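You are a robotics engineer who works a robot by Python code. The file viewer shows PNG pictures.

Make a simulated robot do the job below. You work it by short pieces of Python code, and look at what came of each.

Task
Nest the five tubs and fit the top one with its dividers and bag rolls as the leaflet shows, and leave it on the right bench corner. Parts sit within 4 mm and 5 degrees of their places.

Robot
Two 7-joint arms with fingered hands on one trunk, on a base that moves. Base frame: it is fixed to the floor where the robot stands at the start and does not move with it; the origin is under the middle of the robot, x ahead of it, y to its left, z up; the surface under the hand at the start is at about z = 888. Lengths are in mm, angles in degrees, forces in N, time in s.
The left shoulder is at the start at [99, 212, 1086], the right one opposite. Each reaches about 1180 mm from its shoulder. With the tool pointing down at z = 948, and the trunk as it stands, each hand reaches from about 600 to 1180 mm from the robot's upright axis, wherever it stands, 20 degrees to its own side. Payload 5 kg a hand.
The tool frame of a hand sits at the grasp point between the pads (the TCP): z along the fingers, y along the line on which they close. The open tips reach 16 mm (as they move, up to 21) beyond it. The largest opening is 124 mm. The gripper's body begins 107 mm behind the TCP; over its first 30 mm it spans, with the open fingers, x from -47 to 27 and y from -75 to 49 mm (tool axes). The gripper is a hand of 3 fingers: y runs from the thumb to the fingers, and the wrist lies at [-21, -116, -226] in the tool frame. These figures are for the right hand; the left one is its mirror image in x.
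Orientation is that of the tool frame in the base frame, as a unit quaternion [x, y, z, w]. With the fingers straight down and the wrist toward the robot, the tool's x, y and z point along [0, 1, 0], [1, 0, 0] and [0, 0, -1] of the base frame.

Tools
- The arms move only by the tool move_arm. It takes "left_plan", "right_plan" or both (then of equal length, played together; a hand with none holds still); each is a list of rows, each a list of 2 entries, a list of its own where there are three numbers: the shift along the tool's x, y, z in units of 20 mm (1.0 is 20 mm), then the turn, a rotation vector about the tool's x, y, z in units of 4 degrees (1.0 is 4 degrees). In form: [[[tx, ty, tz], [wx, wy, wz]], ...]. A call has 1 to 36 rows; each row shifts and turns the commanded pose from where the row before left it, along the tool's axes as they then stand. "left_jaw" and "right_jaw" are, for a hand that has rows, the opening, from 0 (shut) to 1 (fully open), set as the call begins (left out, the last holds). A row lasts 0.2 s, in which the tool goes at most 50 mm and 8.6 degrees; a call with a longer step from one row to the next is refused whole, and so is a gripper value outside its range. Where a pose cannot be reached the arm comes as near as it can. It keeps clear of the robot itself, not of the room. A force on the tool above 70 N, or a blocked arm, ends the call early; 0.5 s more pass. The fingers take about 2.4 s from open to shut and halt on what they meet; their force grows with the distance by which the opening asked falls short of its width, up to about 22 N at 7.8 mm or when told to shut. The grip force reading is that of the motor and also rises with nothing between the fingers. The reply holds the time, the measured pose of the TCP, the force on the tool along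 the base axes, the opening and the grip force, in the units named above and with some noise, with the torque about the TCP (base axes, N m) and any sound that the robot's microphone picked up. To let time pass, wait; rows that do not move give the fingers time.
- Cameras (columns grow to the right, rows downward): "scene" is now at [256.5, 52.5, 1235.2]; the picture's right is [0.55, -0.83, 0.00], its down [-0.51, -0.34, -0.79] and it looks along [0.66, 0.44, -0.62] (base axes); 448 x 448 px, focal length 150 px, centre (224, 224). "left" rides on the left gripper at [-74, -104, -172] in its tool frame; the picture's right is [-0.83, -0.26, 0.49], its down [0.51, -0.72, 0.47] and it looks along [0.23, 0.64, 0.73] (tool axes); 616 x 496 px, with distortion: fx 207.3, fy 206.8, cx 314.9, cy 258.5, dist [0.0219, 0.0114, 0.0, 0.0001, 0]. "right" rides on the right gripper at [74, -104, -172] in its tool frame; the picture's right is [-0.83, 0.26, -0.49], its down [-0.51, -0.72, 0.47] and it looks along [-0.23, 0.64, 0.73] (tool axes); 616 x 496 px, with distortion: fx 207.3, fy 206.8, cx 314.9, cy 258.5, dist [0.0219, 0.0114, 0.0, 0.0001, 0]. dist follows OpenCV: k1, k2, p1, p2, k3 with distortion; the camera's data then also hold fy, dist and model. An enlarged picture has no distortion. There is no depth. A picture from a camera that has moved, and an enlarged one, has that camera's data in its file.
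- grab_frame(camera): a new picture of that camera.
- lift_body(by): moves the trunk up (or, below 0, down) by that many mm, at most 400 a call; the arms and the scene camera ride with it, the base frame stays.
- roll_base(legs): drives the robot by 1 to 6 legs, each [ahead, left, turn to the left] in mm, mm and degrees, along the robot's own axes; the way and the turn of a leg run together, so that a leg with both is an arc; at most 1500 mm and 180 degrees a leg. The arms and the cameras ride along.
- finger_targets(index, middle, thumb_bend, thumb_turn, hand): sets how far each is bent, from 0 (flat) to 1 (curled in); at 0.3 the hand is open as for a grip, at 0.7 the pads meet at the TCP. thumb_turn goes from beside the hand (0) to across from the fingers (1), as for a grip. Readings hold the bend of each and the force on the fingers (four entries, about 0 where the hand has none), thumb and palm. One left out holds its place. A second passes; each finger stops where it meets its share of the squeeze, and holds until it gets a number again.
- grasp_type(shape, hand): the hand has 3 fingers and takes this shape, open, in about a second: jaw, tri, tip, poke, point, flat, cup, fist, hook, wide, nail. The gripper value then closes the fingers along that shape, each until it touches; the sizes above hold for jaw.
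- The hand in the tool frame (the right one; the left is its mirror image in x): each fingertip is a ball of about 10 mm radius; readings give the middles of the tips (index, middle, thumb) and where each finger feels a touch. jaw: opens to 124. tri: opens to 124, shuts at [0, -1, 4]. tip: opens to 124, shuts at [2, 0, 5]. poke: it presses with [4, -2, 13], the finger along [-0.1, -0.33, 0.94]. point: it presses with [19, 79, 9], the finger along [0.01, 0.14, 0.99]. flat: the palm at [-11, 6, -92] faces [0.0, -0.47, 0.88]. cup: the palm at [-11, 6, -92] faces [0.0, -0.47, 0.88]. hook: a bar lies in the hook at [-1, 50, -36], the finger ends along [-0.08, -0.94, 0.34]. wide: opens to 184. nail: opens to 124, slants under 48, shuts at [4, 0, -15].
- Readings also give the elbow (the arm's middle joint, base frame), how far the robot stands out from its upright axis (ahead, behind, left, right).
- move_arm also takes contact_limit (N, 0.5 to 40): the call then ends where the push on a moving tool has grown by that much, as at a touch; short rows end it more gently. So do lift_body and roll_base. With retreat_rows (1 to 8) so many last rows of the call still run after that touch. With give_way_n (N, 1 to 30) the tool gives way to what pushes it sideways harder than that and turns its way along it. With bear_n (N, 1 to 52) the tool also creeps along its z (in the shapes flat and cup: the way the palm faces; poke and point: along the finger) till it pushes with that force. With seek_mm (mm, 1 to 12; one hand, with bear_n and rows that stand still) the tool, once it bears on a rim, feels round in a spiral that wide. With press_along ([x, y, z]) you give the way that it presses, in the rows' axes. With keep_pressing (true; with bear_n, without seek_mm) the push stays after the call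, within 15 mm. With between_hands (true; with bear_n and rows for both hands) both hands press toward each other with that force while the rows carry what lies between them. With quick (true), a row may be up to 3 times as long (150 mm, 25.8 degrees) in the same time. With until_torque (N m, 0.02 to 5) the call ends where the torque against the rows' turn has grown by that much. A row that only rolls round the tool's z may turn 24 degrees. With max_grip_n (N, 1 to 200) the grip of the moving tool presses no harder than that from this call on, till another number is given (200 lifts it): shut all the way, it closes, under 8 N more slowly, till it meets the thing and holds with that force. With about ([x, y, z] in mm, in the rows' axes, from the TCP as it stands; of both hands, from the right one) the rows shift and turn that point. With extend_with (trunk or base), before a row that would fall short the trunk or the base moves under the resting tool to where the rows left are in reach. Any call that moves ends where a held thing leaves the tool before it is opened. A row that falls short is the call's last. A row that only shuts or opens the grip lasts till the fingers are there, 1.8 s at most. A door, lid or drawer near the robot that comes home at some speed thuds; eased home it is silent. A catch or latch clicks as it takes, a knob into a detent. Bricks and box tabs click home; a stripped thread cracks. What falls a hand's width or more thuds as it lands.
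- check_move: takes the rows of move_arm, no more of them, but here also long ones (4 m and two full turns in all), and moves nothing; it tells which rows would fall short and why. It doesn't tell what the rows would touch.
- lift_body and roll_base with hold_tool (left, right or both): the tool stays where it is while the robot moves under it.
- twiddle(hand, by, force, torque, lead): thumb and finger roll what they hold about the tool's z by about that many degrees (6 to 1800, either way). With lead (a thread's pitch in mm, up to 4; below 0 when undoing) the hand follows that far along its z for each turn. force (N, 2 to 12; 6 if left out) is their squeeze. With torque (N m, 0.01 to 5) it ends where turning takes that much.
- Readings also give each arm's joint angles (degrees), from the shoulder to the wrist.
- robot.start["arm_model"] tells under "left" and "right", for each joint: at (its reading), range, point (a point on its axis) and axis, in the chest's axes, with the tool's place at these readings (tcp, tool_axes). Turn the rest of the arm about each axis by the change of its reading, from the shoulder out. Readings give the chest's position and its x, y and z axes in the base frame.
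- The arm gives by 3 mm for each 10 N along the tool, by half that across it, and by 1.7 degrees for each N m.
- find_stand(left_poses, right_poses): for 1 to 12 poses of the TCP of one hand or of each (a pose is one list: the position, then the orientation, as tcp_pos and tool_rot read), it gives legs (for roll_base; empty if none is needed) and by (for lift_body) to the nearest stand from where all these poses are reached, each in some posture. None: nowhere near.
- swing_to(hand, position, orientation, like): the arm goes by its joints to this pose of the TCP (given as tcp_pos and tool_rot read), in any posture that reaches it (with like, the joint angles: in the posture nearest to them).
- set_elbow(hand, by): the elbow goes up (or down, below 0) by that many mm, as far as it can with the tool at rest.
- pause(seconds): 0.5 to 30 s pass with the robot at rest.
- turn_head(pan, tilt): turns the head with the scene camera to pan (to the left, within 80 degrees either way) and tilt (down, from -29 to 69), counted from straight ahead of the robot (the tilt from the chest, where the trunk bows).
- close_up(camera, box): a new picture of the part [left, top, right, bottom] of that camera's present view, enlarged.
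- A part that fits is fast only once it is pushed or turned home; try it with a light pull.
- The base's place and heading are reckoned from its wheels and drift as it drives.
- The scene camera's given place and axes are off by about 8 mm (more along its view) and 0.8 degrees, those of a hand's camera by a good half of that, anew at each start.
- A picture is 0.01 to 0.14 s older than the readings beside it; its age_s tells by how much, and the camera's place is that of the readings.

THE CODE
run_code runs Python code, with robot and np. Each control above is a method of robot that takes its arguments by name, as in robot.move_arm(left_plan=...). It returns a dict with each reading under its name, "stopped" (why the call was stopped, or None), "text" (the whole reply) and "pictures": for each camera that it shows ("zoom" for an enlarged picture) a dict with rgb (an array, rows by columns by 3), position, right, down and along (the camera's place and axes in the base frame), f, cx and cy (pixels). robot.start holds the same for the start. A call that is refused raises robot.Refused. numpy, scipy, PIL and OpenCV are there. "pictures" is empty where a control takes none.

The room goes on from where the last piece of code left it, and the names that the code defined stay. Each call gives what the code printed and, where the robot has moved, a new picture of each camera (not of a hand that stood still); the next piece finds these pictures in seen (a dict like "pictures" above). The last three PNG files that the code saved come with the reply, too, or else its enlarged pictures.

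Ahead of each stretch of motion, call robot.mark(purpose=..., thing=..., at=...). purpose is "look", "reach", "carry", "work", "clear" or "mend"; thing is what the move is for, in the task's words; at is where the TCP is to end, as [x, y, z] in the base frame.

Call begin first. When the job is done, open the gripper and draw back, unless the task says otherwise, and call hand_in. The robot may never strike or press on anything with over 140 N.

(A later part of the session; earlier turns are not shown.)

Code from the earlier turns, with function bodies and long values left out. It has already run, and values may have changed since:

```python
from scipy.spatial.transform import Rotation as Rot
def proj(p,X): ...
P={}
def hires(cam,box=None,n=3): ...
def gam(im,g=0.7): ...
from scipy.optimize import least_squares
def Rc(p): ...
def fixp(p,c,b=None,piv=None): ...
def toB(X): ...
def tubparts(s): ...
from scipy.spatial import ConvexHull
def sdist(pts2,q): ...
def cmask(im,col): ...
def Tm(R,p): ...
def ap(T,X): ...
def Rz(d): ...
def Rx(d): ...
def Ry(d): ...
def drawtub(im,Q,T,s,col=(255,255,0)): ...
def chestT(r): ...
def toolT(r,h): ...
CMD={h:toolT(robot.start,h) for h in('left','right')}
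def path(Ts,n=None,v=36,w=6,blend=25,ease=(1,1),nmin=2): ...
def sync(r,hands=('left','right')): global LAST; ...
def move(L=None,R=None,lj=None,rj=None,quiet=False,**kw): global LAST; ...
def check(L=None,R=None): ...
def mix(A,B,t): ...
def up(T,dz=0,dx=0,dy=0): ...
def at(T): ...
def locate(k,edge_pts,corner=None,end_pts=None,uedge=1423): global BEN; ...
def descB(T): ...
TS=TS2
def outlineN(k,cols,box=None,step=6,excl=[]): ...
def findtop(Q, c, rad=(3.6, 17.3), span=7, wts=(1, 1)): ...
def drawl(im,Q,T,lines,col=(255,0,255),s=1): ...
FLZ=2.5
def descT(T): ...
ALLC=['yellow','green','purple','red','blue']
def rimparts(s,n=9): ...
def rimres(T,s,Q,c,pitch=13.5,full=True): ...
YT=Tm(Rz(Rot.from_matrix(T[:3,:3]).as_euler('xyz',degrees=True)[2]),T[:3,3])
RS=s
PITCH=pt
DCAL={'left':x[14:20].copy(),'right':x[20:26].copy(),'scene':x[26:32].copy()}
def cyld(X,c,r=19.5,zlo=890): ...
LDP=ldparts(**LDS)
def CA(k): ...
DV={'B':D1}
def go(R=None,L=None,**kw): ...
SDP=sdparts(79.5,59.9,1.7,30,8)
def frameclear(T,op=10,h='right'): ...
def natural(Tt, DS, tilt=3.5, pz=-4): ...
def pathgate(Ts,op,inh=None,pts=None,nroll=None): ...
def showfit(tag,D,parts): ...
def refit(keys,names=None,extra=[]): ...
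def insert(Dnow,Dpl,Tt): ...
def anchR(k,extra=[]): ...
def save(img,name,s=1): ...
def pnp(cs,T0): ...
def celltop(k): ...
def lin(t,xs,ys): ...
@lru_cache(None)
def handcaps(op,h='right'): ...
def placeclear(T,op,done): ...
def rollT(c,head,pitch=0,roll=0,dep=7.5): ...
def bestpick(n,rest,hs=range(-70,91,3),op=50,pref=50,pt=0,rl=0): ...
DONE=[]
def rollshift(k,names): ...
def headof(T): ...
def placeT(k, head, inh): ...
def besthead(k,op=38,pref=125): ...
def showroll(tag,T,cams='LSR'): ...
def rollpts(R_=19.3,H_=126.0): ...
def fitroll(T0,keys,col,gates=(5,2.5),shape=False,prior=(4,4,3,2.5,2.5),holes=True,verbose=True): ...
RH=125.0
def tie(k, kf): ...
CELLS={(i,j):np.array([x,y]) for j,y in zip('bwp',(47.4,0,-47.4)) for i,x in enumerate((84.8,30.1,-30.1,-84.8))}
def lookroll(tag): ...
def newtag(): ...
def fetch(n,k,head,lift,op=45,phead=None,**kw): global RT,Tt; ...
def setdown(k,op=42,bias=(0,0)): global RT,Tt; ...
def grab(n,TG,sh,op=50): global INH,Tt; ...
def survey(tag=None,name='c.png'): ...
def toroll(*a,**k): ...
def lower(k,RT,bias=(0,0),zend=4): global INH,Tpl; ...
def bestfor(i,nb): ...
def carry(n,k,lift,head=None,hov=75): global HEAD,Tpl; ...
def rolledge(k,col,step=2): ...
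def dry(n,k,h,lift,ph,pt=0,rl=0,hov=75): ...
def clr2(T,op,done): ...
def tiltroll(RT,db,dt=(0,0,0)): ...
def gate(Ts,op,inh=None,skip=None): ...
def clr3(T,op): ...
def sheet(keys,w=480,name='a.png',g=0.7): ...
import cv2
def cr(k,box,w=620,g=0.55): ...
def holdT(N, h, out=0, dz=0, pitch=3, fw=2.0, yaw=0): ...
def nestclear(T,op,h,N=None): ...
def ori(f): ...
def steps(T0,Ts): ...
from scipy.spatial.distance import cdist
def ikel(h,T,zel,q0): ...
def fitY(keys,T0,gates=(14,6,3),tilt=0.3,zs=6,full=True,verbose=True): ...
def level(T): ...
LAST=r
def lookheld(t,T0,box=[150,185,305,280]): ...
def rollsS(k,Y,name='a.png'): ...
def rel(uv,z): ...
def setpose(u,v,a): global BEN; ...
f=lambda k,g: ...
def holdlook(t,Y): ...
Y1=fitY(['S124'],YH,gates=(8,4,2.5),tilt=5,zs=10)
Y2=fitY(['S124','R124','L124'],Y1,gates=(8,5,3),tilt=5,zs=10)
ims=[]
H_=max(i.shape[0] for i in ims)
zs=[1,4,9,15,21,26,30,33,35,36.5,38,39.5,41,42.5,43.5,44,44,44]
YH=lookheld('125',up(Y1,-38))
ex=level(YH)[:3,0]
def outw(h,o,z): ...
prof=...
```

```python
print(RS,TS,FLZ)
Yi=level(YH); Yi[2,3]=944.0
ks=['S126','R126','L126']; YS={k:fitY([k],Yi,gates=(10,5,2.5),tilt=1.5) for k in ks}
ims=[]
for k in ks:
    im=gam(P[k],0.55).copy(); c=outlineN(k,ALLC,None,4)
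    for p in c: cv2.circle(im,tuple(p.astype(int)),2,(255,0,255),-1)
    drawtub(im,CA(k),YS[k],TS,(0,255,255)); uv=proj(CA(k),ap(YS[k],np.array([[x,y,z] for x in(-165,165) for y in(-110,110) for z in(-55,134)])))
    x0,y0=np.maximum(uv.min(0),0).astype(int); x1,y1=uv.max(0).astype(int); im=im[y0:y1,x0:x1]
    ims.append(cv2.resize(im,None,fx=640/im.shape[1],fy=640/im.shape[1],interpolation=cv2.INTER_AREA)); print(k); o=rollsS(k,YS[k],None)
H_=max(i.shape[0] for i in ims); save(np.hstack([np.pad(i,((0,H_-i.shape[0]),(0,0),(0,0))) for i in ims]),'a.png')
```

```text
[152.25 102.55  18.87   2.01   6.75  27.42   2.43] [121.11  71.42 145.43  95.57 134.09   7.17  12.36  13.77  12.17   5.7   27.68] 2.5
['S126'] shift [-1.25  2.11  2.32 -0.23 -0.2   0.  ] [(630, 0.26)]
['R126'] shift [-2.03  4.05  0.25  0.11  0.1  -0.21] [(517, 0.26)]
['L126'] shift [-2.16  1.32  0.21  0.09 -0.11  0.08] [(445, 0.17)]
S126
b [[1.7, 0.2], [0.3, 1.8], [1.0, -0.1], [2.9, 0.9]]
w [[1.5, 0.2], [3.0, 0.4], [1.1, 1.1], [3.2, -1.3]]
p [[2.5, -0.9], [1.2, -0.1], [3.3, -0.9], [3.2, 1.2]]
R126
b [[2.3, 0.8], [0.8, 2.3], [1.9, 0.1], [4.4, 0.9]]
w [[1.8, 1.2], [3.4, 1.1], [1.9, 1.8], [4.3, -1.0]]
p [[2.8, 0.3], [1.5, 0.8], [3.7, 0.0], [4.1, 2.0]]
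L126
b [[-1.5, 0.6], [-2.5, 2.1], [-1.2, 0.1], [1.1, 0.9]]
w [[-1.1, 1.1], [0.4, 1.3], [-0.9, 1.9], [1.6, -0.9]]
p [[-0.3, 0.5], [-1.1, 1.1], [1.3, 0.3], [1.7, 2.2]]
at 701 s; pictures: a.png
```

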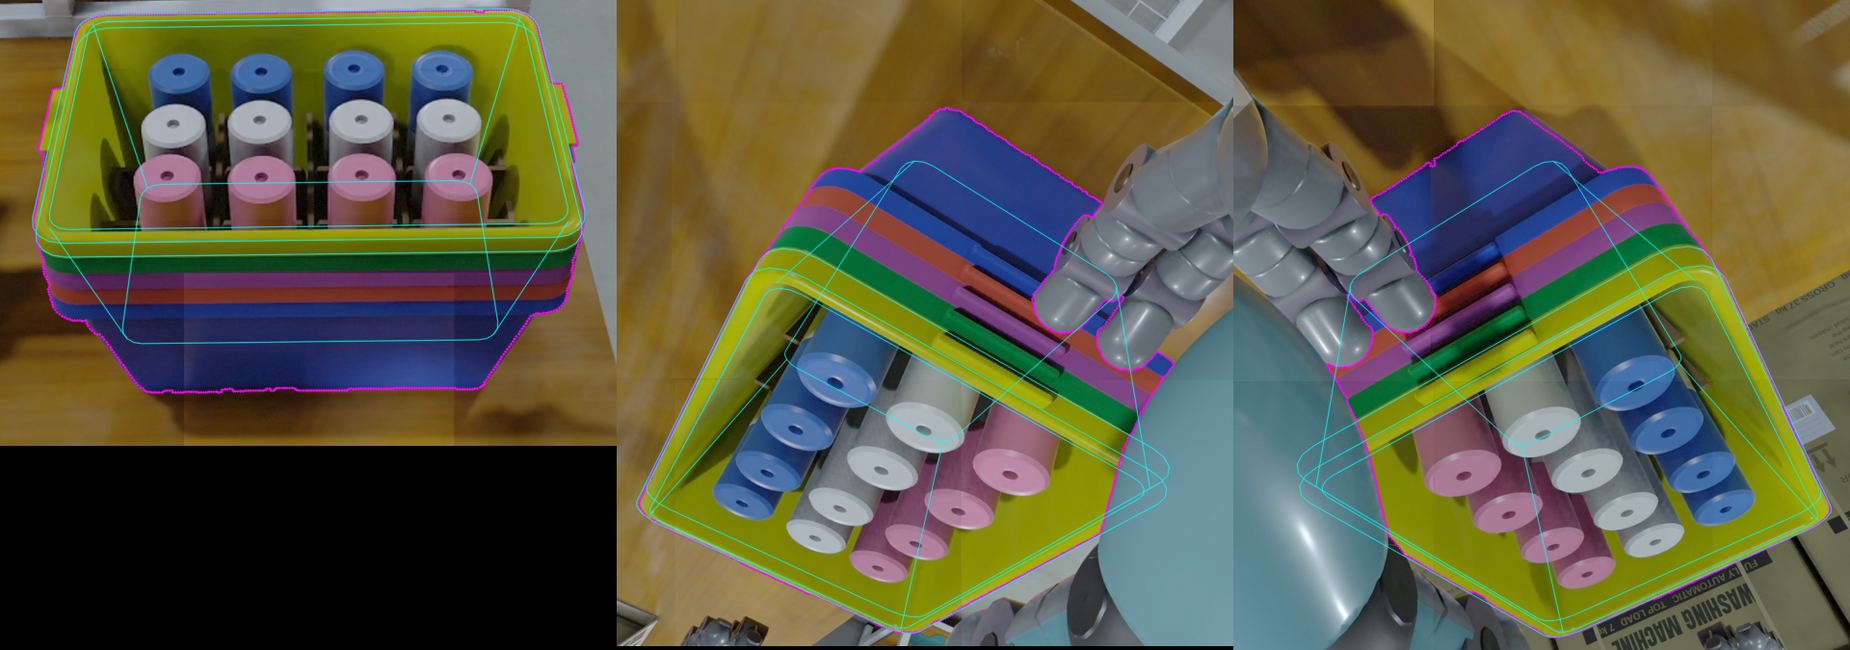

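```python
def hullpts(Q,parts,step=6):
    # outer outline of a union of convex parts, as image points with normals
    out=[]; pr=[proj(Q,p) for p in parts]
    for i,uv in enumerate(pr):
        v=uv[ConvexHull(uv).vertices]
        for a,b in zip(v,np.roll(v,-1,0)):
            L=np.linalg.norm(b-a); n=max(1,int(round(L/step)))
            if L<2: continue
            for t in (np.arange(n)+.5)/n: out.append([*(a+(b-a)*t),(b-a)[1]/L,-(b-a)[0]/L,i])
    out=np.array(out); keep=np.ones(len(out),bool)
    for i,uv in enumerate(pr): keep&=(out[:,4]==i)|(sdist(uv,out[:,:2])>2)
    return out[keep]
def snap(k,pn,col,span=7):
    im=P[k]['rgb']; m=cmask(cv2.GaussianBlur(im,(0,0),0.7),col).astype(np.float32); g=cv2.GaussianBlur(im.astype(np.float32),(0,0),0.9)
    s=np.arange(-span,span+.01,.25); X=(pn[:,None,0]+s*pn[:,None,2]).astype(np.float32); Y=(pn[:,None,1]+s*pn[:,None,3]).astype(np.float32)
    I=cv2.remap(g,X,Y,cv2.INTER_LINEAR); M=cv2.remap(m,X,Y,cv2.INTER_LINEAR)
    d=np.linalg.norm(np.gradient(I,axis=1),axis=2); out=[]
    for i in range(len(pn)):
        if M[i,:6].mean()<.7 or M[i,-6:].mean()>.2: continue
        j0=int(round(M[i].sum())); lo,hi=max(0,j0-9),min(len(s),j0+9); j=lo+d[i,lo:hi].argmax(); w=d[i,max(0,j-5):j+6]**3; t=(s[max(0,j-5):j+6]*w).sum()/w.sum()
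        if d[i,j]>0.6: out.append(pn[i,:2]+t*pn[i,2:4])
    return np.array(out)
def bundle(ks,YS,verbose=True,rolls=None):
    rim_,tab_=rimparts(RS); tabs=[tab_]; rolls=rolls or DONE
    Qs={k:CA(k) for k in ks}; E={}; TP={}
    for k in ks:
        E[k]=snap(k,hullpts(Qs[k],[ap(YS[k],rim_),ap(YS[k],tab_)]),'yellow',span=8)
        TP[k]={}
        for c in rolls:
            b,sb,_=findtop(Qs[k],ap(YS[k],[*CELLS[c],RH+FLZ]),wts=(1,.7),span=8)
            if sb>2.0: TP[k][c]=proj(Qs[k],b)[0]
    n=len(ks); sc={k:np.linalg.norm(Qs[k]['position']-ap(YS[k],[0,0,130]))/Qs[k]['f'] for k in ks}
    mk=lambda k,x:YS[k]@Tm(np.eye(3),[0,0,130])@Tm(Rot.from_rotvec(np.radians(x[3:])).as_matrix(),x[:3])@Tm(np.eye(3),[0,0,-130])
    def f(x,det=False):
        o=[];e=[]; R_=x[6*n:6*n+2*len(rolls)].reshape(-1,2); z=x[-1-n]
        for i,k in enumerate(ks):
            T=mk(k,x[6*i:6*i+6]); r1=(rimres(T,RS,Qs[k],E[k],PITCH,False)-0.5)*sc[k]-x[-n+i]; e.append(r1)
            o.append(np.sign(r1)*np.sqrt(np.log1p((r1/.3)**2))*.3/.2/np.sqrt(max(len(r1),30)/30))
            for j,c in enumerate(rolls):
                if c in TP[k]:
                    r2=(proj(Qs[k],ap(T,[*(CELLS[c]+R_[j]),RH+FLZ+z]))[0]-TP[k][c])*sc[k]; o.append(r2/.25); e.append(r2)
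            o.append(x[6*i:6*i+6]/[10,10,10,1,1,2])
        o.append([z/2]); o.append(x[-n:]/.3)
        if det: return e
        return np.concatenate(o)
    s=least_squares(f,np.zeros(6*n+2*len(rolls)+1+n)); x=s.x; R_=x[6*n:6*n+2*len(rolls)].reshape(-1,2); out={c:R_[j] for j,c in enumerate(rolls)}
    if verbose:
        print('z',round(x[-1-n],2),'edge bias',np.round(x[-n:],2),'n',[(len(E[k]),len(TP[k])) for k in ks],'rms',round(float(np.median(np.abs(np.concatenate(f(x,True))))),2),[np.round(x[6*i:6*i+6],2).tolist() for i in range(n)])
        for col in 'bwp': print(col,[(np.round(out[(i,col)],1).tolist(),round(float(np.linalg.norm(out[(i,col)])),1)) for i in range(4) if (i,col) in out])
    return out,{k:mk(k,x[6*i:6*i+6]) for i,k in enumerate(ks)},E
RO,YY,E=bundle(ks,YS)
print('before the carry'); ks0=['S115','R115','L115']; YS0={k:fitY([k],YT,verbose=False) for k in ks0}; RO0,YY0,E0=bundle(ks0,YS0)
ims=[]
for k in ks:
    im=gam(P[k],0.55).copy()
    for p in E[k]: cv2.circle(im,tuple(np.round(p).astype(int)),2,(255,0,255),-1)
    uv=proj(CA(k),ap(YS[k],np.array([[x,y,z] for x in(-165,165) for y in(-110,110) for z in(100,134)])))
    x0,y0=np.maximum(uv.min(0),0).astype(int); x1,y1=uv.max(0).astype(int); im=im[y0:y1,x0:x1]
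    ims.append(cv2.resize(im,None,fx=640/im.shape[1],fy=640/im.shape[1],interpolation=cv2.INTER_AREA))
H_=max(i.shape[0] for i in ims); save(np.hstack([np.pad(i,((0,H_-i.shape[0]),(0,0),(0,0))) for i in ims]),'a.png')
```

```text
z -0.26 edge bias [0.05 0.05 0.21] n [(381, 12), (294, 12), (328, 12)] rms 0.07 [[0.36, -0.56, 0.37, 0.26, 0.09, -0.02], [-0.51, -0.09, -0.49, -0.2, 0.06, 0.08], [0.62, -0.17, -0.99, -0.15, -0.05, -0.05]]
b [([1.3, 0.6], 1.4), ([-0.2, 2.2], 2.2), ([0.7, 0.1], 0.7), ([2.7, 0.9], 2.8)]
w [([1.1, 0.9], 1.4), ([2.6, 1.0], 2.8), ([0.8, 1.6], 1.8), ([2.9, -1.1], 3.2)]
p [([2.1, -0.1], 2.1), ([0.8, 0.6], 1.0), ([2.9, -0.3], 2.9), ([2.9, 1.7], 3.4)]
before the carry
z -0.29 edge bias [0.1  0.32 0.35] n [(195, 12), (281, 12), (224, 11)] rms 0.09 [[-0.2, -2.52, 2.81, 0.05, 0.15, 0.24], [-0.23, -0.58, -0.18, 0.09, 0.17, 0.26], [0.02, 0.4, -0.51, -0.01, 0.02, 0.09]]
b [([-0.2, 1.0], 1.0), ([-1.9, 2.4], 3.1), ([-1.4, 0.1], 1.4), ([0.6, 0.8], 1.0)]
w [([-0.2, 1.2], 1.2), ([0.9, 1.2], 1.5), ([-1.2, 1.6], 2.0), ([1.1, -1.3], 1.7)]
p [([0.7, 0.3], 0.7), ([-0.8, 0.8], 1.1), ([1.1, -0.4], 1.2), ([1.1, 1.6], 2.0)]
at 701 s; pictures: a.png
```

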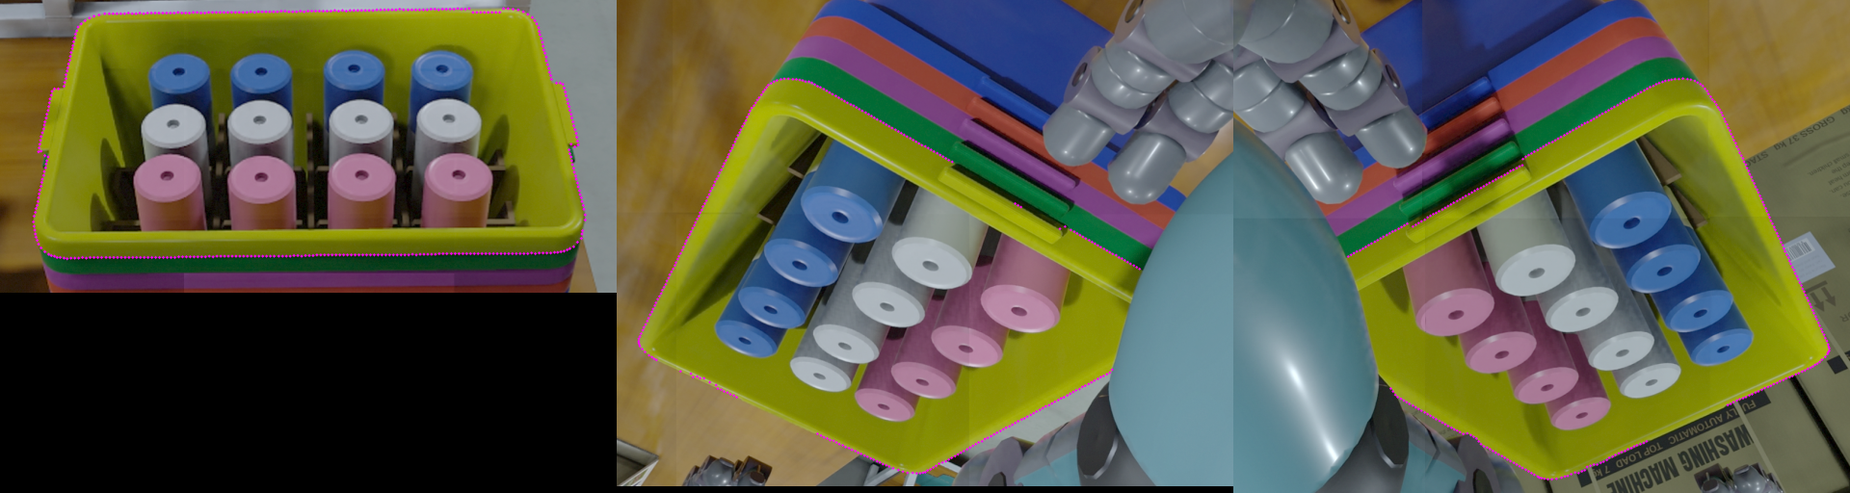

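```python
for n in DV: print(n,descT(DV[n]))
print([p.tolist() for p in LDP][:3]); print([p.tolist() for p in SDP][:2])
def tubrel(ks,YY,j,col):
    # pose of the j-th tub below the yellow one, from the lower edge and sides of its own colour
    rim_,tab_=rimparts(RS); T0=up(np.eye(4),-j*PITCH); E={}
    parts=[rim_,tab_]+([tubparts(TS)[0]] if col=='blue' else [])
    for k in ks:
        Q=CA(k); pn=hullpts(Q,[ap(YY[k]@T0,p) for p in parts],4)
        above=proj(Q,ap(YY[k]@up(T0,PITCH),rim_)); pn=pn[sdist(above,pn[:,:2])>4]; E[k]=snap(k,pn,col,span=7)
    mk=lambda x:T0@Tm(np.eye(3),[0,0,125])@Tm(Rot.from_rotvec(np.radians(x[3:6])).as_matrix(),x[:3])@Tm(np.eye(3),[0,0,-125])
    def f(x):
        o=[]
        for k in ks:
            Q=CA(k); sc=np.linalg.norm(Q['position']-ap(YY[k]@T0,[0,0,100]))/Q['f']
            r1=np.min([sdist(proj(Q,ap(YY[k]@mk(x),p)),E[k]) for p in parts],0)*sc-x[6]
            o.append(np.sign(r1)*np.sqrt(np.log1p((r1/.3)**2))*.3/.2/np.sqrt(max(len(r1),30)/30))
        return np.concatenate(o+[x/[3,3,3,1,1,1,.3]])
    s=least_squares(f,np.zeros(7)); print(col,[len(E[k]) for k in ks],np.round(s.x,2)); return mk(s.x)
TR_={col:tubrel(ks,YY,j,col) for j,col in((1,'green'),(2,'purple'),(3,'red'),(4,'blue'))}
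Bq=np.linalg.inv(TR_['blue']@up(np.eye(4),4*PITCH))
for z in(FLZ,FLZ+RH/2,FLZ+RH):
    print('rolls seen from the blue tub, z',z,{c:round(float(np.linalg.norm((ap(Bq,[*(CELLS[c]+RO[c]),z])-[*CELLS[c],z])[:2])),1) for c in DONE})
```

```text
B (array([-0.3, 24.3, 59.3]), array([ -0.1,  -0.5, 179.4]))
A (array([  0.2, -24.1,  59.6]), array([ -0.5,  -0.2, 179.5]))
S3 (array([-0.1, -0.8, 59.6]), array([  0.9,  -0.2, -89.7]))
S2 (array([-59.1,   1. ,  59.5]), array([-0.3,  0.2, 90.8]))
S1 (array([59.3, -0.3, 59.9]), array([ 0.9, -0.1, 89.3]))
[[[-124.22244897959185, -1.7, -29.5], [-124.22244897959185, 1.7, -29.5], [124.22244897959185, -1.7, -29.5], [124.22244897959185, 1.7, -29.5], [120.80000000000001, -1.7, -49.0], [120.80000000000001, 1.7, -49.0], [109.80000000000001, -1.7, -59.9], [109.80000000000001, 1.7, -59.9], [-109.80000000000001, -1.7, -59.9], [-109.80000000000001, 1.7, -59.9], [-120.80000000000001, -1.7, -49.0], [-120.80000000000001, 1.7, -49.0]], [[5.5, -1.7, 0.0], [5.5, 1.7, 0.0], [54.7, -1.7, 0.0], [54.7, 1.7, 0.0], [57.8, -1.7, -5.0], [57.8, 1.7, -5.0], [57.8, -1.7, -30.5], [57.8, 1.7, -30.5], [2.4, -1.7, -30.5], [2.4, 1.7, -30.5], [2.4, -1.7, -5.0], [2.4, 1.7, -5.0]], [[65.7, -1.7, 0.0], [65.7, 1.7, 0.0], [129.4, -1.7, 0.0], [129.4, 1.7, 0.0], [124.04693877551021, -1.7, -30.5], [124.04693877551021, 1.7, -30.5], [62.6, -1.7, -30.5], [62.6, 1.7, -30.5], [62.6, -1.7, -5.0], [62.6, 1.7, -5.0]]]
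[[[-79.5, -1.7, 0.0], [-79.5, 1.7, 0.0], [79.5, -1.7, 0.0], [79.5, 1.7, 0.0], [74.16, -1.7, -30.0], [74.16, 1.7, -30.0], [-74.16, -1.7, -30.0], [-74.16, 1.7, -30.0]], [[-21.8, -1.7, -29.0], [-21.8, 1.7, -29.0], [21.8, -1.7, -29.0], [21.8, 1.7, -29.0], [21.8, -1.7, -54.9], [21.8, 1.7, -54.9], [18.7, -1.7, -59.9], [18.7, 1.7, -59.9], [-18.7, -1.7, -59.9], [-18.7, 1.7, -59.9], [-21.8, -1.7, -54.9], [-21.8, 1.7, -54.9]]]
green [219, 190, 157] [-0.14 -0.14  0.08  0.01  0.01 -0.02 -0.  ]
purple [216, 190, 181] [-0.03  0.18 -0.25  0.06 -0.   -0.   -0.21]
red [188, 148, 110] [-0.04  0.09 -0.24  0.05  0.   -0.   -0.32]
blue [231, 165, 102] [ 0.01  0.17 -0.98  0.28  0.01 -0.05 -0.4 ]
rolls seen from the blue tub, z 2.5 {(0, 'b'): 1.2, (1, 'b'): 1.7, (2, 'b'): 0.8, (3, 'b'): 2.7, (0, 'w'): 1.2, (1, 'w'): 2.6, (2, 'w'): 1.3, (3, 'w'): 3.4, (0, 'p'): 2.2, (1, 'p'): 0.9, (2, 'p'): 3.1, (3, 'p'): 3.2}
rolls seen from the blue tub, z 65.0 {(0, 'b'): 1.3, (1, 'b'): 2.0, (2, 'b'): 0.6, (3, 'b'): 2.7, (0, 'w'): 1.3, (1, 'w'): 2.7, (2, 'w'): 1.6, (3, 'w'): 3.3, (0, 'p'): 2.2, (1, 'p'): 1.0, (2, 'p'): 3.0, (3, 'p'): 3.3}
rolls seen from the blue tub, z 127.5 {(0, 'b'): 1.5, (1, 'b'): 2.3, (2, 'b'): 0.6, (3, 'b'): 2.8, (0, 'w'): 1.5, (1, 'w'): 2.8, (2, 'w'): 1.8, (3, 'w'): 3.1, (0, 'p'): 2.2, (1, 'p'): 1.1, (2, 'p'): 3.0, (3, 'p'): 3.4}
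at 701 s; pictures: none, as the robot has not moved
```

```python
im0=P['Lleaf']['rgb']; g=gam(P['Lleaf'],0.5)
src=np.float32([[773,453],[890,403],[922,502],[803,550]]); dst=np.float32([[-84.8,47.4],[84.8,47.4],[84.8,-47.4],[-84.8,-47.4]])
S_=4; A_=np.array([[S_,0,700],[0,-S_,480],[0,0,1.]]); H0=A_@cv2.getPerspectiveTransform(src,dst)
W=cv2.warpPerspective(g,H0,(1400,960),flags=cv2.INTER_CUBIC); Gy=cv2.GaussianBlur(W.astype(np.float32).sum(2),(0,0),1.5)
def dark(p,n,span):
    s=np.arange(-span,span+.01,.25); X=(p[:,None,0]+s*n[:,None,0]).astype(np.float32); Y=(p[:,None,1]+s*n[:,None,1]).astype(np.float32)
    I=cv2.remap(Gy,X,Y,cv2.INTER_LINEAR); d2=np.gradient(np.gradient(cv2.GaussianBlur(I,(0,1),5,sigmaY=0.01),axis=1),axis=1); return p+s[d2.argmax(1)][:,None]*n
cs={}; V=W.copy()
for c in DONE:
    p0=(A_@[*CELLS[c],1])[:2]; t=np.linspace(0,2*np.pi,60,endpoint=False); n=np.c_[np.cos(t),np.sin(t)]; R0=19.5*S_
    for it in range(2):
        q=dark(p0+n*R0,n,10); s=least_squares(lambda x:np.linalg.norm(q-x[:2],axis=1)-x[2],[*p0,R0],loss='soft_l1',f_scale=.5); p0,R0=s.x[:2],s.x[2]
    cs[c]=p0; cv2.circle(V,tuple(np.round(p0*16).astype(int)),int(R0*16),(255,0,255),1,cv2.LINE_AA,4)
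ed={}
for nm,pts,n in(('l',[(-152.25,y) for y in list(range(-80,-34,3))+list(range(35,81,3))],(-1,0)),('r',[(152.25,y) for y in list(range(-80,-34,3))+list(range(35,81,3))],(1,0)),('t',[(x,102.55) for x in range(-125,126,6)],(0,-1)),('b',[(x,-102.55) for x in range(-125,126,6)],(0,1))):
    p=np.array([(A_@[*a,1])[:2] for a in pts]); ed[nm]=dark(p,np.tile(n,(len(p),1)).astype(float),14)
    for a in ed[nm]: cv2.circle(V,tuple(np.round(a).astype(int)),2,(255,0,0),-1)
def hm(x,p):
    p=(np.atleast_2d(p)-[700,480])/S_*[1,-1]; M=np.eye(3)+np.r_[x[:8],0].reshape(3,3)*np.array([[1e-2,1e-2,1],[1e-2,1e-2,1],[1e-4,1e-4,0]]); q=np.c_[p,np.ones(len(p))]@M.T; return q[:,:2]/q[:,2:]
def f_(x):
    tg=lambda c:np.array([[x[8],x[9],-x[9],-x[8]][c[0]],{'b':x[10],'w':0,'p':-x[10]}[c[1]]])
    return np.concatenate([(hm(x,cs[c])[0]-tg(c))*2 for c in DONE]+[hm(x,ed['l'])[:,0]+152.25,hm(x,ed['r'])[:,0]-152.25,hm(x,ed['t'])[:,1]-102.55,hm(x,ed['b'])[:,1]+102.55])
s=least_squares(f_,np.r_[np.zeros(8),84.8,30.1,47.4],loss='soft_l1',f_scale=.3); print(np.round(s.x,2),np.median(np.abs(s.fun)),R0/S_)
for col in 'bwp': print([np.round(hm(s.x,cs[(i,col)])[0],1).tolist() for i in range(4)])
save(V,'a.png')
```

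```text
[ 0.14  0.08  0.5   0.08  1.39  0.46  0.19 -0.19 84.75 30.04 47.75] 0.05530081217745675 18.55743490312935
[[84.7, 47.7], [30.1, 47.6], [-30.2, 47.7], [-84.6, 47.5]]
[[84.9, 0.1], [30.1, 0.2], [-30.0, -0.4], [-84.4, -0.4]]
[[84.8, -47.9], [29.9, -47.7], [-30.0, -48.2], [-84.8, -48.1]]
at 701 s; pictures: a.png
```

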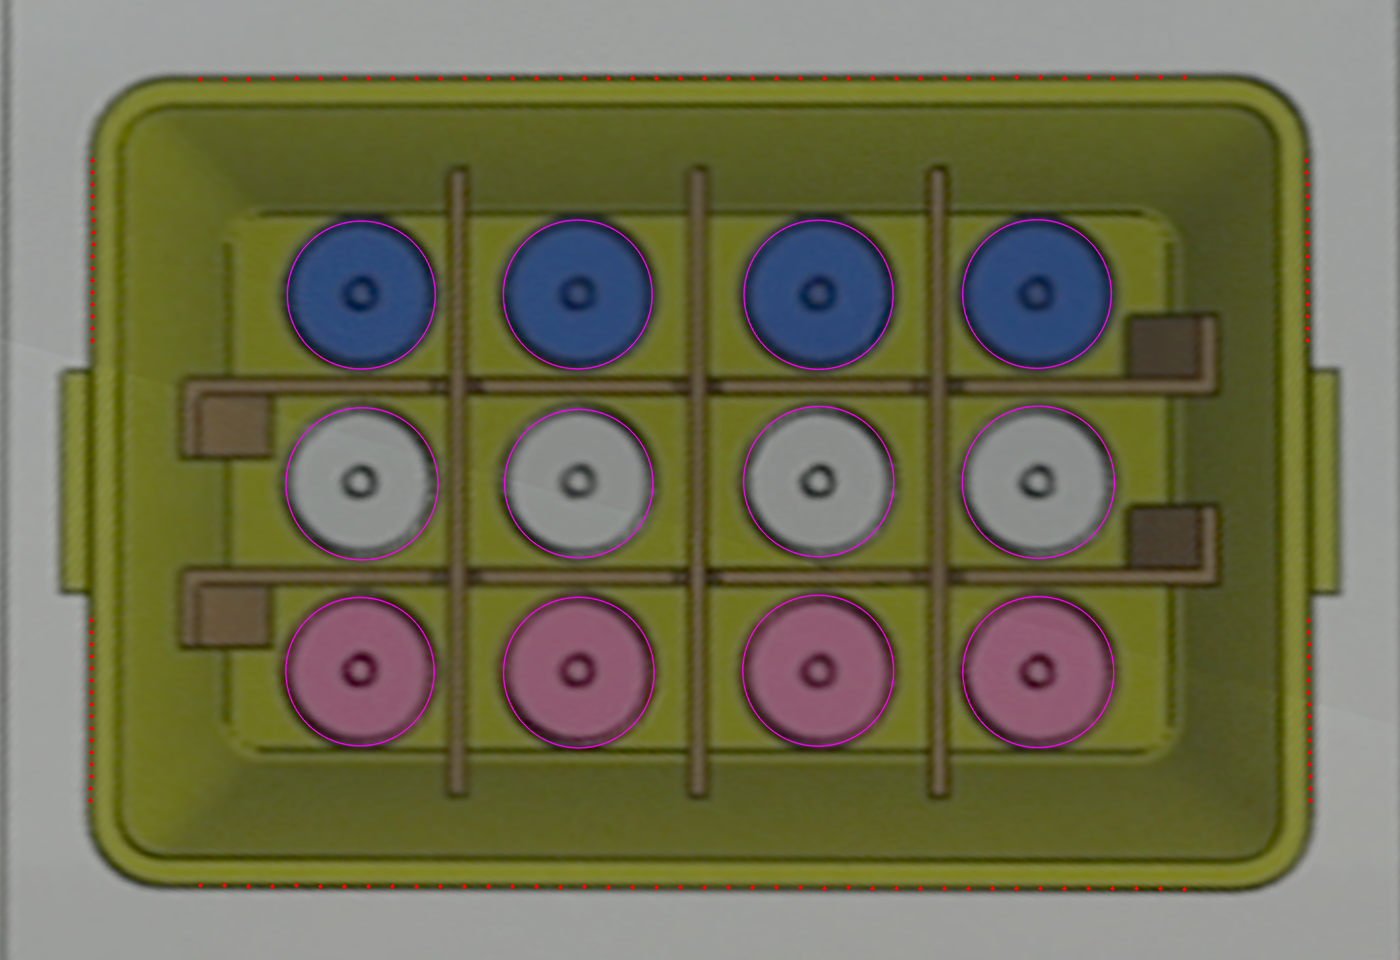

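```python
YTold=YT.copy(); DVrel={n:np.linalg.inv(YTold)@DV[n] for n in DV}
YT=level(mix(YY['R126'],YY['L126'],0.5)); YT=mix(YT,level(YY['S126']),0.33); YTi=np.linalg.inv(YT); NEST=up(YT,-4*PITCH); print(descB(YT),[np.round(descT(YY[k])[0],1) for k in ks])
DV={n:YT@DVrel[n] for n in DVrel}
nom={'A':(0,-24.2,180),'B':(0,24.2,180),'S3':(0,0,-90),'S2':(-60.2,0,90),'S1':(60.2,0,90)}
P['S127']=hires('scene',[196,212,256,240],3)
k='S126'; im=gam(P[k],0.42).copy(); im=cv2.resize(im[360:600,270:980],None,fx=2.6,fy=2.6,interpolation=cv2.INTER_CUBIC)
for n,(x,y,a) in nom.items():
    L_=129.4 if n in 'AB' else 79.5; T=YY[k]@Tm(Rz(a),[x,y,FLZ+59.6])
    uv=(proj(CA(k),ap(T,np.array([[-L_,-1.7,0],[L_,-1.7,0],[L_,1.7,0],[-L_,1.7,0]])))-[270,360]+0.5)*2.6-0.5
    cv2.polylines(im,[np.round(uv*16).astype(np.int32)],True,(0,255,255),1,cv2.LINE_AA,4)
save(im,'a.png')
def clr4(T,op,skip,RO):
    p,rad,lab=handcaps(op); X=ap(YTi@T,p)
    w=placeclear(T,op,[]); d=np.min([cyld(X,np.r_[np.array(CELLS[c])+RO[c],RH+FLZ]) for c in DONE if c!=skip],0)-rad
    return round(w,1),round(float(d[lab=='t'].min()),1),round(float(d[lab!='t'].min()),1)
def gripT(c,e,head,pt,rl,ax=-3,dep=8.5):
    T=Tm(YT[:3,:3]@Rz(90+head)@Ry(-pt)@Rx(rl)@np.array([[0,1,0],[1,0,0],[0,0,-1.]]),[0,0,0]); T[:3,3]=ap(YT,[*(np.array(CELLS[c])+e),FLZ+RH-dep])-T[:3,:3]@np.r_[ax,-0.3,4.5]; return T
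for c in[(3,'p'),(3,'w'),(3,'b'),(2,'p')]:
    res=[]
    for ax in(-6,-3,0):
        for pt in(-4,0,4):
            for rl in(-6,0,6):
                for h_ in list(range(44,72,3))+list(range(110,142,3)):
                    a=clr4(gripT(c,RO[c],h_,pt,rl,ax),39,c,RO); b=clr4(gripT(c,(0,0),h_,pt,rl,ax),38,c,RO); res.append((min(a[0]+1.5,b[0]+1.5,*a[1:],*b[1:]),h_,pt,rl,ax,a,b))
    print(c); [print('  ',x) for x in sorted(res,reverse=True)[:4]]
```

```text
(array([190.29, 212.05, 944.55]), array([  0.  ,   0.  , -91.27])) [array([ 0.8, -0.3, -0.4]), array([-1.1,  1.5, -3.3]), array([ 0.3, -1.2, -3.8])]
(3, 'p')
   (3.0, 65, -4, -6, -6, (4.2, 3.0, 3.5), (2.0, 6.6, 6.6))
   (2.7, 131, 0, -6, 0, (2.4, 4.2, 32.3), (1.2, 3.7, 34.9))
   (2.6, 131, 4, 6, -6, (2.9, 2.6, 34.4), (1.7, 3.8, 36.8))
   (2.6, 128, 4, 6, -3, (3.9, 2.6, 32.2), (1.5, 4.9, 34.7))
(3, 'w')
   (3.9, 62, 0, 0, -6, (8.0, 4.5, 5.3), (5.7, 3.9, 6.3))
   (3.9, 62, -4, 6, -6, (7.2, 4.5, 5.4), (5.0, 3.9, 6.3))
   (3.9, 62, -4, 0, -6, (5.8, 5.0, 5.3), (3.5, 3.9, 6.2))
   (3.7, 65, 0, -6, -6, (6.2, 3.7, 6.9), (4.0, 5.0, 7.9))
(3, 'b')
   (3.7, 62, -4, -6, -6, (2.8, 3.8, 31.2), (2.2, 5.3, 31.5))
   (3.2, 62, 0, -6, -6, (3.8, 3.2, 31.3), (4.2, 4.8, 31.7))
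   (3.2, 59, 0, -6, -6, (1.9, 3.2, 32.7), (3.0, 3.6, 33.0))
   (2.5, 62, -4, 0, -6, (1.0, 3.1, 31.2), (1.9, 5.9, 31.5))
(2, 'p')
   (0.10000000000000009, 140, 4, 6, -6, (-1.4, 7.6, 3.1), (-0.8, 5.2, 0.9))
   (-0.7000000000000002, 137, 4, 0, -6, (-2.2, 5.7, 1.7), (-1.6, 8.3, -0.6))
   (-1.1, 137, 4, 6, -6, (-0.7, 7.2, 0.9), (-0.0, 7.1, -1.1))
   (-1.1, 137, 0, 6, -6, (-2.5, 7.3, 0.9), (-1.9, 7.6, -1.1))
at 701 s; pictures: a.png
```

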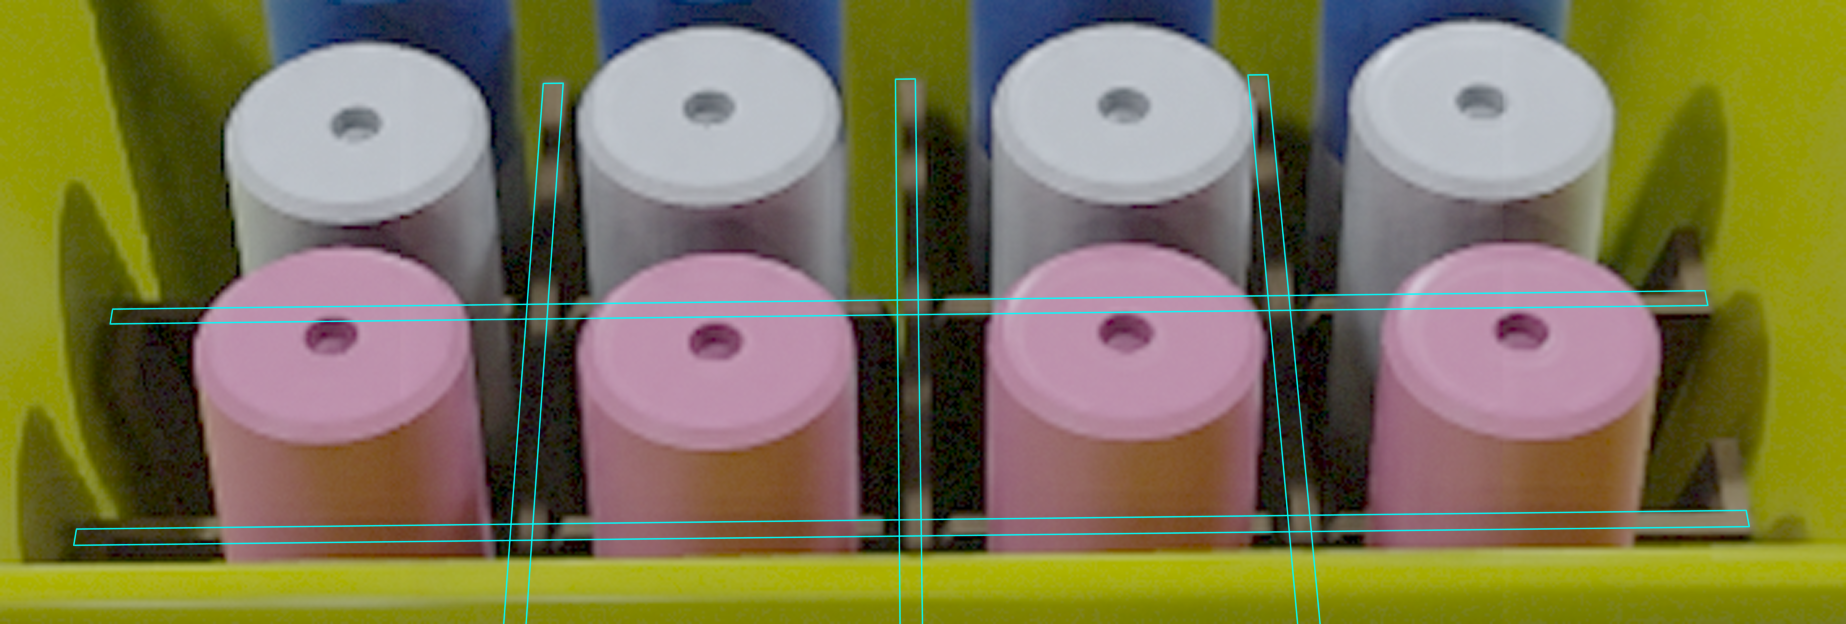

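```python
sync(LAST,('left','right')); Tc=chestT(LAST)
GP={(3,'p'):(65,-4,-6,-5.5),(3,'w'):(62,-2,-2,-5.5)}
c=(3,'p'); TG=gripT(c,RO[c],*GP[c]); T0=CMD['right']
for c_ in GP: print(c_,clr4(gripT(c_,RO[c_],*GP[c_]),40,c_,RO),clr4(gripT(c_,(0,0),*GP[c_]),39,c_,RO))
m1=mix(T0,TG,0.45); m1[2,3]=1185; m2=mix(T0,TG,0.93); m2[2,3]=TG[2,3]+75
Ts=path([T0,m1,m2,up(TG,50),up(TG,27)],v=36,w=7,blend=30,ease=(1.4,1.5))
print(len(Ts),[round(placeclear(T,84 if i<6 else 42,DONE)) for i,T in enumerate(Ts)]); print([nestclear(T,84 if i<6 else 42,'right')[0] for i,T in enumerate(Ts)])
pL,rL,_=handcaps(88,'left'); pL=ap(toolT(LAST,'left'),pL); p_,r_,_=handcaps(42)
print('left gap',round(min((cdist(ap(T,p_),pL)-r_[:,None]-rL[None]).min() for T in Ts+[TG,gripT((3,'w'),(0,0),*GP[(3,'w')])])),'wrist u',max(toB(ap(T,p_))[:,0].max() for T in Ts))
print(check(R=Ts+[TG]))
```

```text
(3, 'p') (3.9, 2.4, 3.2) (1.7, 5.9, 6.3)
(3, 'w') (6.1, 4.6, 4.9) (3.8, 4.3, 5.9)
29 [75, 70, 62, 52, 43, 37, 44, 41, 42, 46, 53, 62, 67, 67, 67, 66, 64, 62, 61, 59, 58, 56, 55, 52, 44, 31, 21, 12, 8]
[70.6, 65.6, 57.7, 48.0, 40.4, 35.2, 42.2, 40.8, 41.5, 46.0, 51.4, 57.0, 60.3, 60.4, 60.1, 59.0, 57.2, 55.6, 54.0, 52.4, 50.9, 49.3, 47.7, 45.3, 37.0, 24.2, 12.6, 1.6, -2.2]
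left gap 76 wrist u 267.5517690258324
every row is in reach
right fingertips at the last pose, as now bent (base frame): [[552.0, -56.0, 1057.0], [576.0, -59.0, 1061.0], [543.0, -160.0, 1068.0]]
at 701 s; pictures: scene
```

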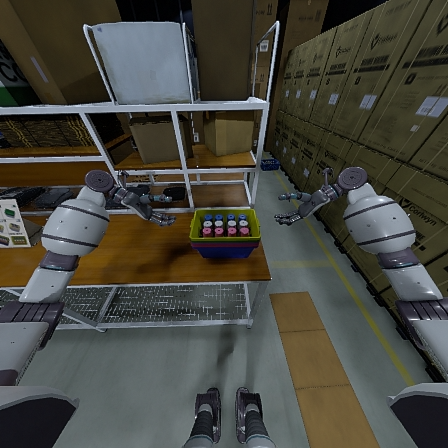

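```python
Ts=path([T0,m1,m2,up(TG,52),up(TG,30)],v=38,w=7.6,blend=30,ease=(1.3,1.4))
robot.mark(purpose='mend',thing='pink bag roll',at=at(TG))
r=go(R=Ts,rj=41/184)
def autobox(cam,pts,m=12):
    p=robot.grab_frame(camera=cam)['pictures'][cam]; Q=fixp(p,DCAL[cam]); H_,W_=p['rgb'].shape[:2]
    X=(np.atleast_2d(pts)-Q['position'])@Rc(Q); x=X[:,:2]/X[:,2:]
    if cam!='scene': r2=(x**2).sum(1,keepdims=True); x=x*(1+0.0219*r2+0.0114*r2**2)
    uv=x*p['f']+[p['cx'],p['cy']]; l,t=np.maximum(uv.min(0)-m,1); r_,b=np.minimum(uv.max(0)+m,[W_-1,H_-1]); return [int(l),int(t),int(r_),int(b)]
def look3(t):
    rimp=ap(YT,np.array([[x,y,z] for x in(-160,160) for y in(-103,103) for z in(118,134)])); tops=ap(YT,np.array([[x,y,127] for x in(-108,55) for y in(-70,70)]))
    P['S'+t]=hires('scene',autobox('scene',rimp,5),2); P['L'+t]=hires('left',autobox('left',rimp,6),2); P['R'+t]=hires('right',autobox('right',tops,8),2)
def resect(k,skip,T0=None,span=8):
    Q=CA(k); T=YT.copy() if T0 is None else T0; sc=np.linalg.norm(Q['position']-ap(T,[0,0,130]))/Q['f']; H_,W_=P[k]['rgb'].shape[:2]; TP={}
    for c in DONE:
        if c==skip: continue
        X=ap(T,[*(CELLS[c]+RO[c]),RH+FLZ-.26]); uv=proj(Q,X)[0]
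        if not(25<uv[0]<W_-25 and 25<uv[1]<H_-25): continue
        b,sb,_=findtop(Q,X,wts=(1,.7),span=span)
        if sb>2.15: TP[c]=proj(Q,b)[0]
    mk=lambda x:T@Tm(np.eye(3),[-50,0,127])@Tm(Rot.from_rotvec(np.radians(x[3:])).as_matrix(),x[:3])@Tm(np.eye(3),[50,0,-127])
    res=lambda x:np.array([(proj(Q,ap(mk(x),[*(CELLS[c]+RO[c]),RH+FLZ-.26]))[0]-uv)*sc for c,uv in TP.items()]).reshape(-1,2)
    x=np.zeros(6)
    for fs in(2,.3):
        x=least_squares(lambda x:np.r_[(np.sign(res(x))*np.sqrt(np.log1p((res(x)/fs)**2))*fs/.2).ravel(),x/[3,3,2.5,.4,.4,.6]],x).x
    e=np.linalg.norm(res(x),axis=1); print(' ',k,'n',len(TP),'shift',np.round(x,1),'res',np.round(e,1)); return mk(x)
def meas(t,c,z=0,guess=None,name='a.png'):
    g=RO[c] if guess is None else guess; rays=[]; ims=[]; Y={}
    for k in('S'+t,'R'+t,'L'+t):
        Y[k]=resect(k,c); Q=CA(k); X=ap(Y[k],[*(CELLS[c]+g),RH+FLZ-.26+z]); b,sb,_=findtop(Q,X,wts=(1,.7),span=6); Yi_=np.linalg.inv(Y[k]); bt=ap(Yi_,b); o=ap(Yi_,Q['position'])
        print('   ',k,'top',np.round(bt[:2]-CELLS[c],1),'score',round(sb,1))
        if sb>1.9: rays.append((o,(bt-o)/np.linalg.norm(bt-o)))
        im=gam(P[k],0.55).copy(); drawl(im,Q,Tm(Y[k][:3,:3],b),[np.array([[r_*np.cos(t_),r_*np.sin(t_),0] for t_ in np.linspace(0,6.3,30)]) for r_ in(3.6,17.6)])
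        uv=proj(Q,b)[0]; w=int(62*Q['f']/np.linalg.norm(Q['position']-b)); im=np.pad(im,((w,w),(w,w),(0,0))); u,v=uv.astype(int)+w; ims.append(cv2.resize(im[v-w:v+w,u-w:u+w],(610,610),interpolation=cv2.INTER_CUBIC))
    save(np.hstack(ims),name); X=None
    if len(rays)>1:
        A=sum(np.eye(3)-np.outer(d,d) for o,d in rays); X=np.linalg.solve(A,sum((np.eye(3)-np.outer(d,d))@o for o,d in rays))-[*CELLS[c],RH+FLZ-.26]; print('  triangulated',np.round(X,1))
    return X,Y
look3('128'); X,Y=meas('128',c)
print('tool vs wanted (tub axes)',np.round(ap(np.linalg.inv(Y['R128']),toolT(LAST,'right')[:3,3])-ap(YTi,TG[:3,3]),1))
```

```text
t 706.4 stopped: None | base [5.2, -351.3, 15.8] out [736.0, 260.0, 613.0, 466.0] trunk [-562.0, 2.0]
  right tcp [551.8, -107.4, 1095.5] off [-0.75  0.13 -1.92] 0.2deg F [-0.4, -0.1, 0.3] M [0.02, -0.01, -0.02] w 39.0 gf 0.0 ff [0.1, 0.0, 0.0, 0.1, 0.0, 0.1]
    q [65.1, 24.0, -57.5, 111.0, 57.4, -83.1, 4.5] elbow [490.6, -610.9, 1157.2] tips [[8.8, 30.0, 5.0], [-15.9, 31.2, 5.4], [0.0, -31.6, 3.8]]
  * right joints allow a turn about the tool's z of [70.0, -190.0]
  S128 n 10 shift [ 0.6 -1.1  2.6 -0.1 -0.1  0. ] res [0.  0.1 0.1 0.1 0.  0.1 0.1 0.  0.1 0.1]
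    S128 top [2.9 1.7] score 3.0
  R128 n 5 shift [-0.4 -1.5 -0.5 -0.4 -0.1  0.1] res [0.2 0.1 0.1 0.1 0. ]
    R128 top [3.  1.9] score 2.8
  L128 n 10 shift [ 1.4  0.2 -0.2  0.1 -0.2  0.3] res [0.  0.1 0.1 0.1 0.1 0.1 0.1 0.  0.1 0.3]
    L128 top [2.7 1.8] score 1.9
  triangulated [ 2.9  1.8 -0. ]
tool vs wanted (tub axes) [ 0.1  0.7 28.3]
at 706 s; pictures: scene, right, a.png
```

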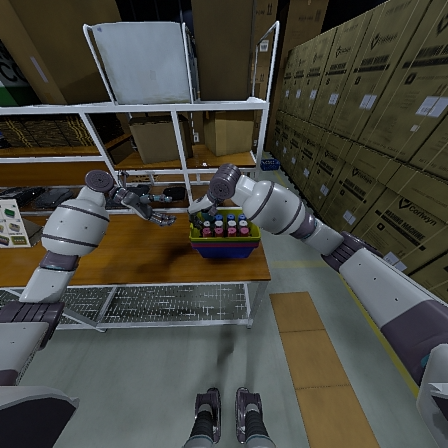

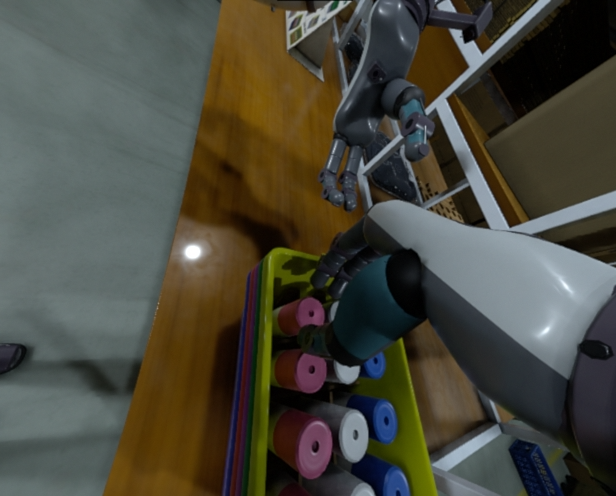

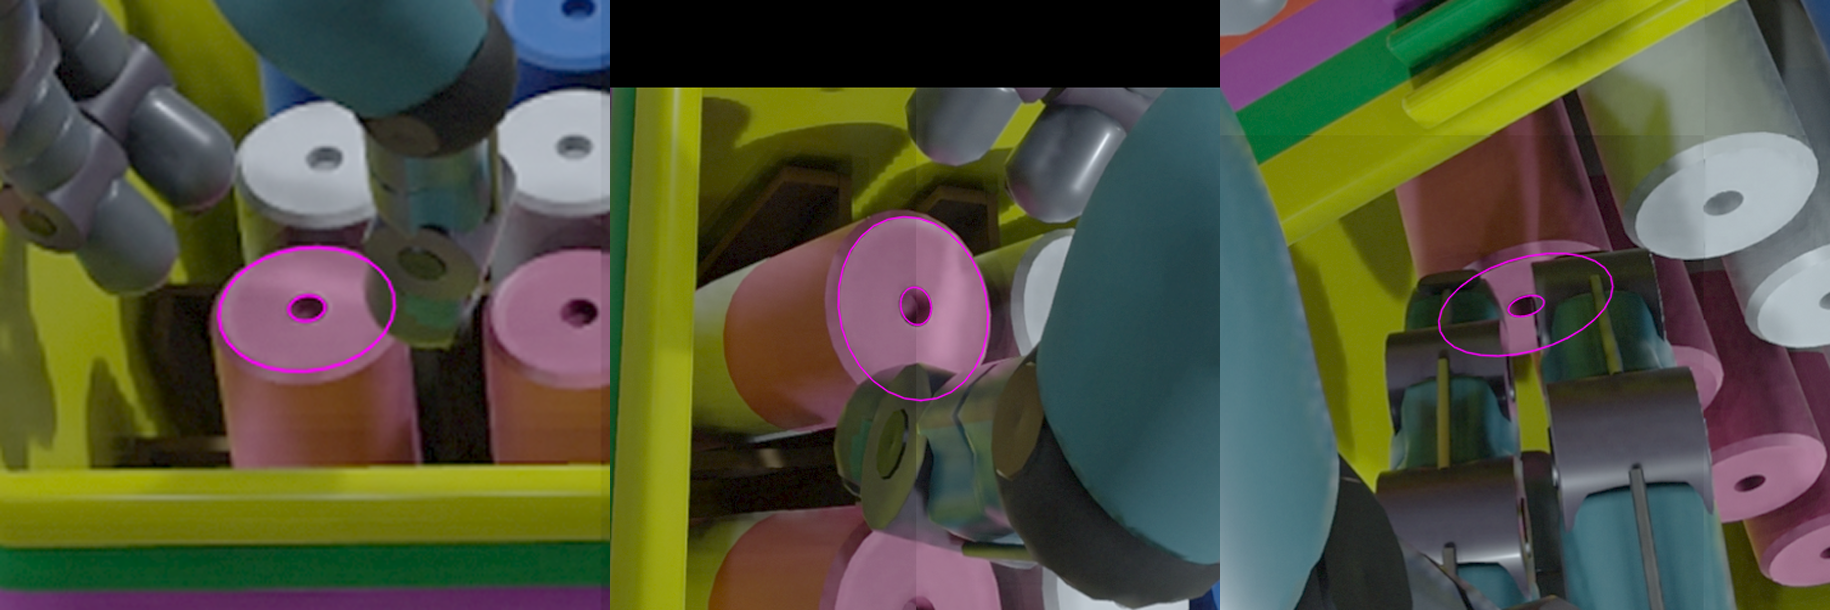

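```python
def tsh(T,x,y,z): T=T.copy(); T[:3,3]+=YT[:3,:3]@np.array([x,y,z],float); return T
def takeshift(c,d,t):
    T0=CMD['right']; Ts=[tsh(T0,-d[0]*min(1,f*2.5),-d[1]*min(1,f*2.5),-d[2]*f) for f in(.12,.33,.56,.76,.9,.97,1)]
    r=move(R=Ts,contact_limit=2,quiet=True); print('down: ff',r['right_finger forces'],'F',r['right_wrist_force'])
    if r['stopped'] or max(r['right_finger forces'])>1: return None
    r=move(R=[CMD['right']]*3,rj=0,max_grip_n=10,quiet=True); print('grip w',r['right_grip_width'],'gf',r['right_grip_force'],r['right_finger forces'],r.get('right_touch'))
    if not(25<r['right_grip_width']<36 and r['right_finger forces'][4]>3): return None
    T0=CMD['right']; e=RO[c]
    r=move(R=[tsh(T0,0,0,1.5),tsh(T0,-e[0]*.3,-e[1]*.3,3.5),tsh(T0,-e[0]*.8,-e[1]*.8,4),tsh(T0,-e[0],-e[1],4),tsh(T0,-e[0],-e[1],4)])
    look3(t); return meas(t,c,z=3,guess=np.zeros(2))
o=takeshift(c,[0.1,0.7,28.3],'129')
```

```text
down: ff [0.1, 0.0, 0.1, 0.1, 0.0, 0.0] F [0.4, -0.7, -0.3]
grip w 26.9 gf 8.1 [3.5, 4.0, 0.0, 0.1, 7.5, 0.0] [[5.2, 15.0, 6.0], [-13.4, 20.0, 5.6], [-1.3, -17.4, 3.9]]
t 710.6 stopped: None | base [5.2, -351.3, 15.8] out [736.0, 260.0, 613.0, 465.0] trunk [-562.0, 2.0]
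  right tcp [548.3, -104.6, 1072.9] off [-1.14  0.65 -0.22] 0.2deg F [0.0, 0.9, -0.7] M [0.02, 0.01, 0.0] w 28.2 gf 9.6 ff [4.8, 4.5, 0.0, 0.0, 9.6, 0.0]
    q [63.4, 23.9, -58.5, 110.7, 55.5, -81.5, 4.3] elbow [480.6, -610.3, 1143.3] tips [[8.9, 21.6, 5.4], [-15.4, 26.8, 5.6], [1.8, -25.8, 3.3]]
  * right_touch [[4.9, 15.3, 6.0], [-14.1, 18.3, 5.7], [-0.8, -18.1, 3.2]]
  * right joints allow a turn about the tool's z of [70.0, -190.0]
  S129 n 8 shift [ 0.7 -0.7  2.3 -0.1 -0.1 -0. ] res [0.1 0.  0.1 0.1 0.1 0.1 0.1 0.1]
    S129 top [-1.1  1.1] score 3.0
  R129 n 6 shift [-0.2 -0.1 -0.4 -0.3  0.  -0.1] res [0.1 0.2 0.  0.2 0.1 0.1]
    R129 top [-1.   0.9] score 2.8
  L129 n 10 shift [ 1.3  0.3 -0.1  0.1 -0.1  0.3] res [0.  0.1 0.1 0.1 0.  0.1 0.1 0.  0.1 0.1]
    L129 top [ 1.3 -2.2] score 1.5
  triangulated [-0.9  0.3  3.7]
at 711 s; pictures: scene, right, a.png
```

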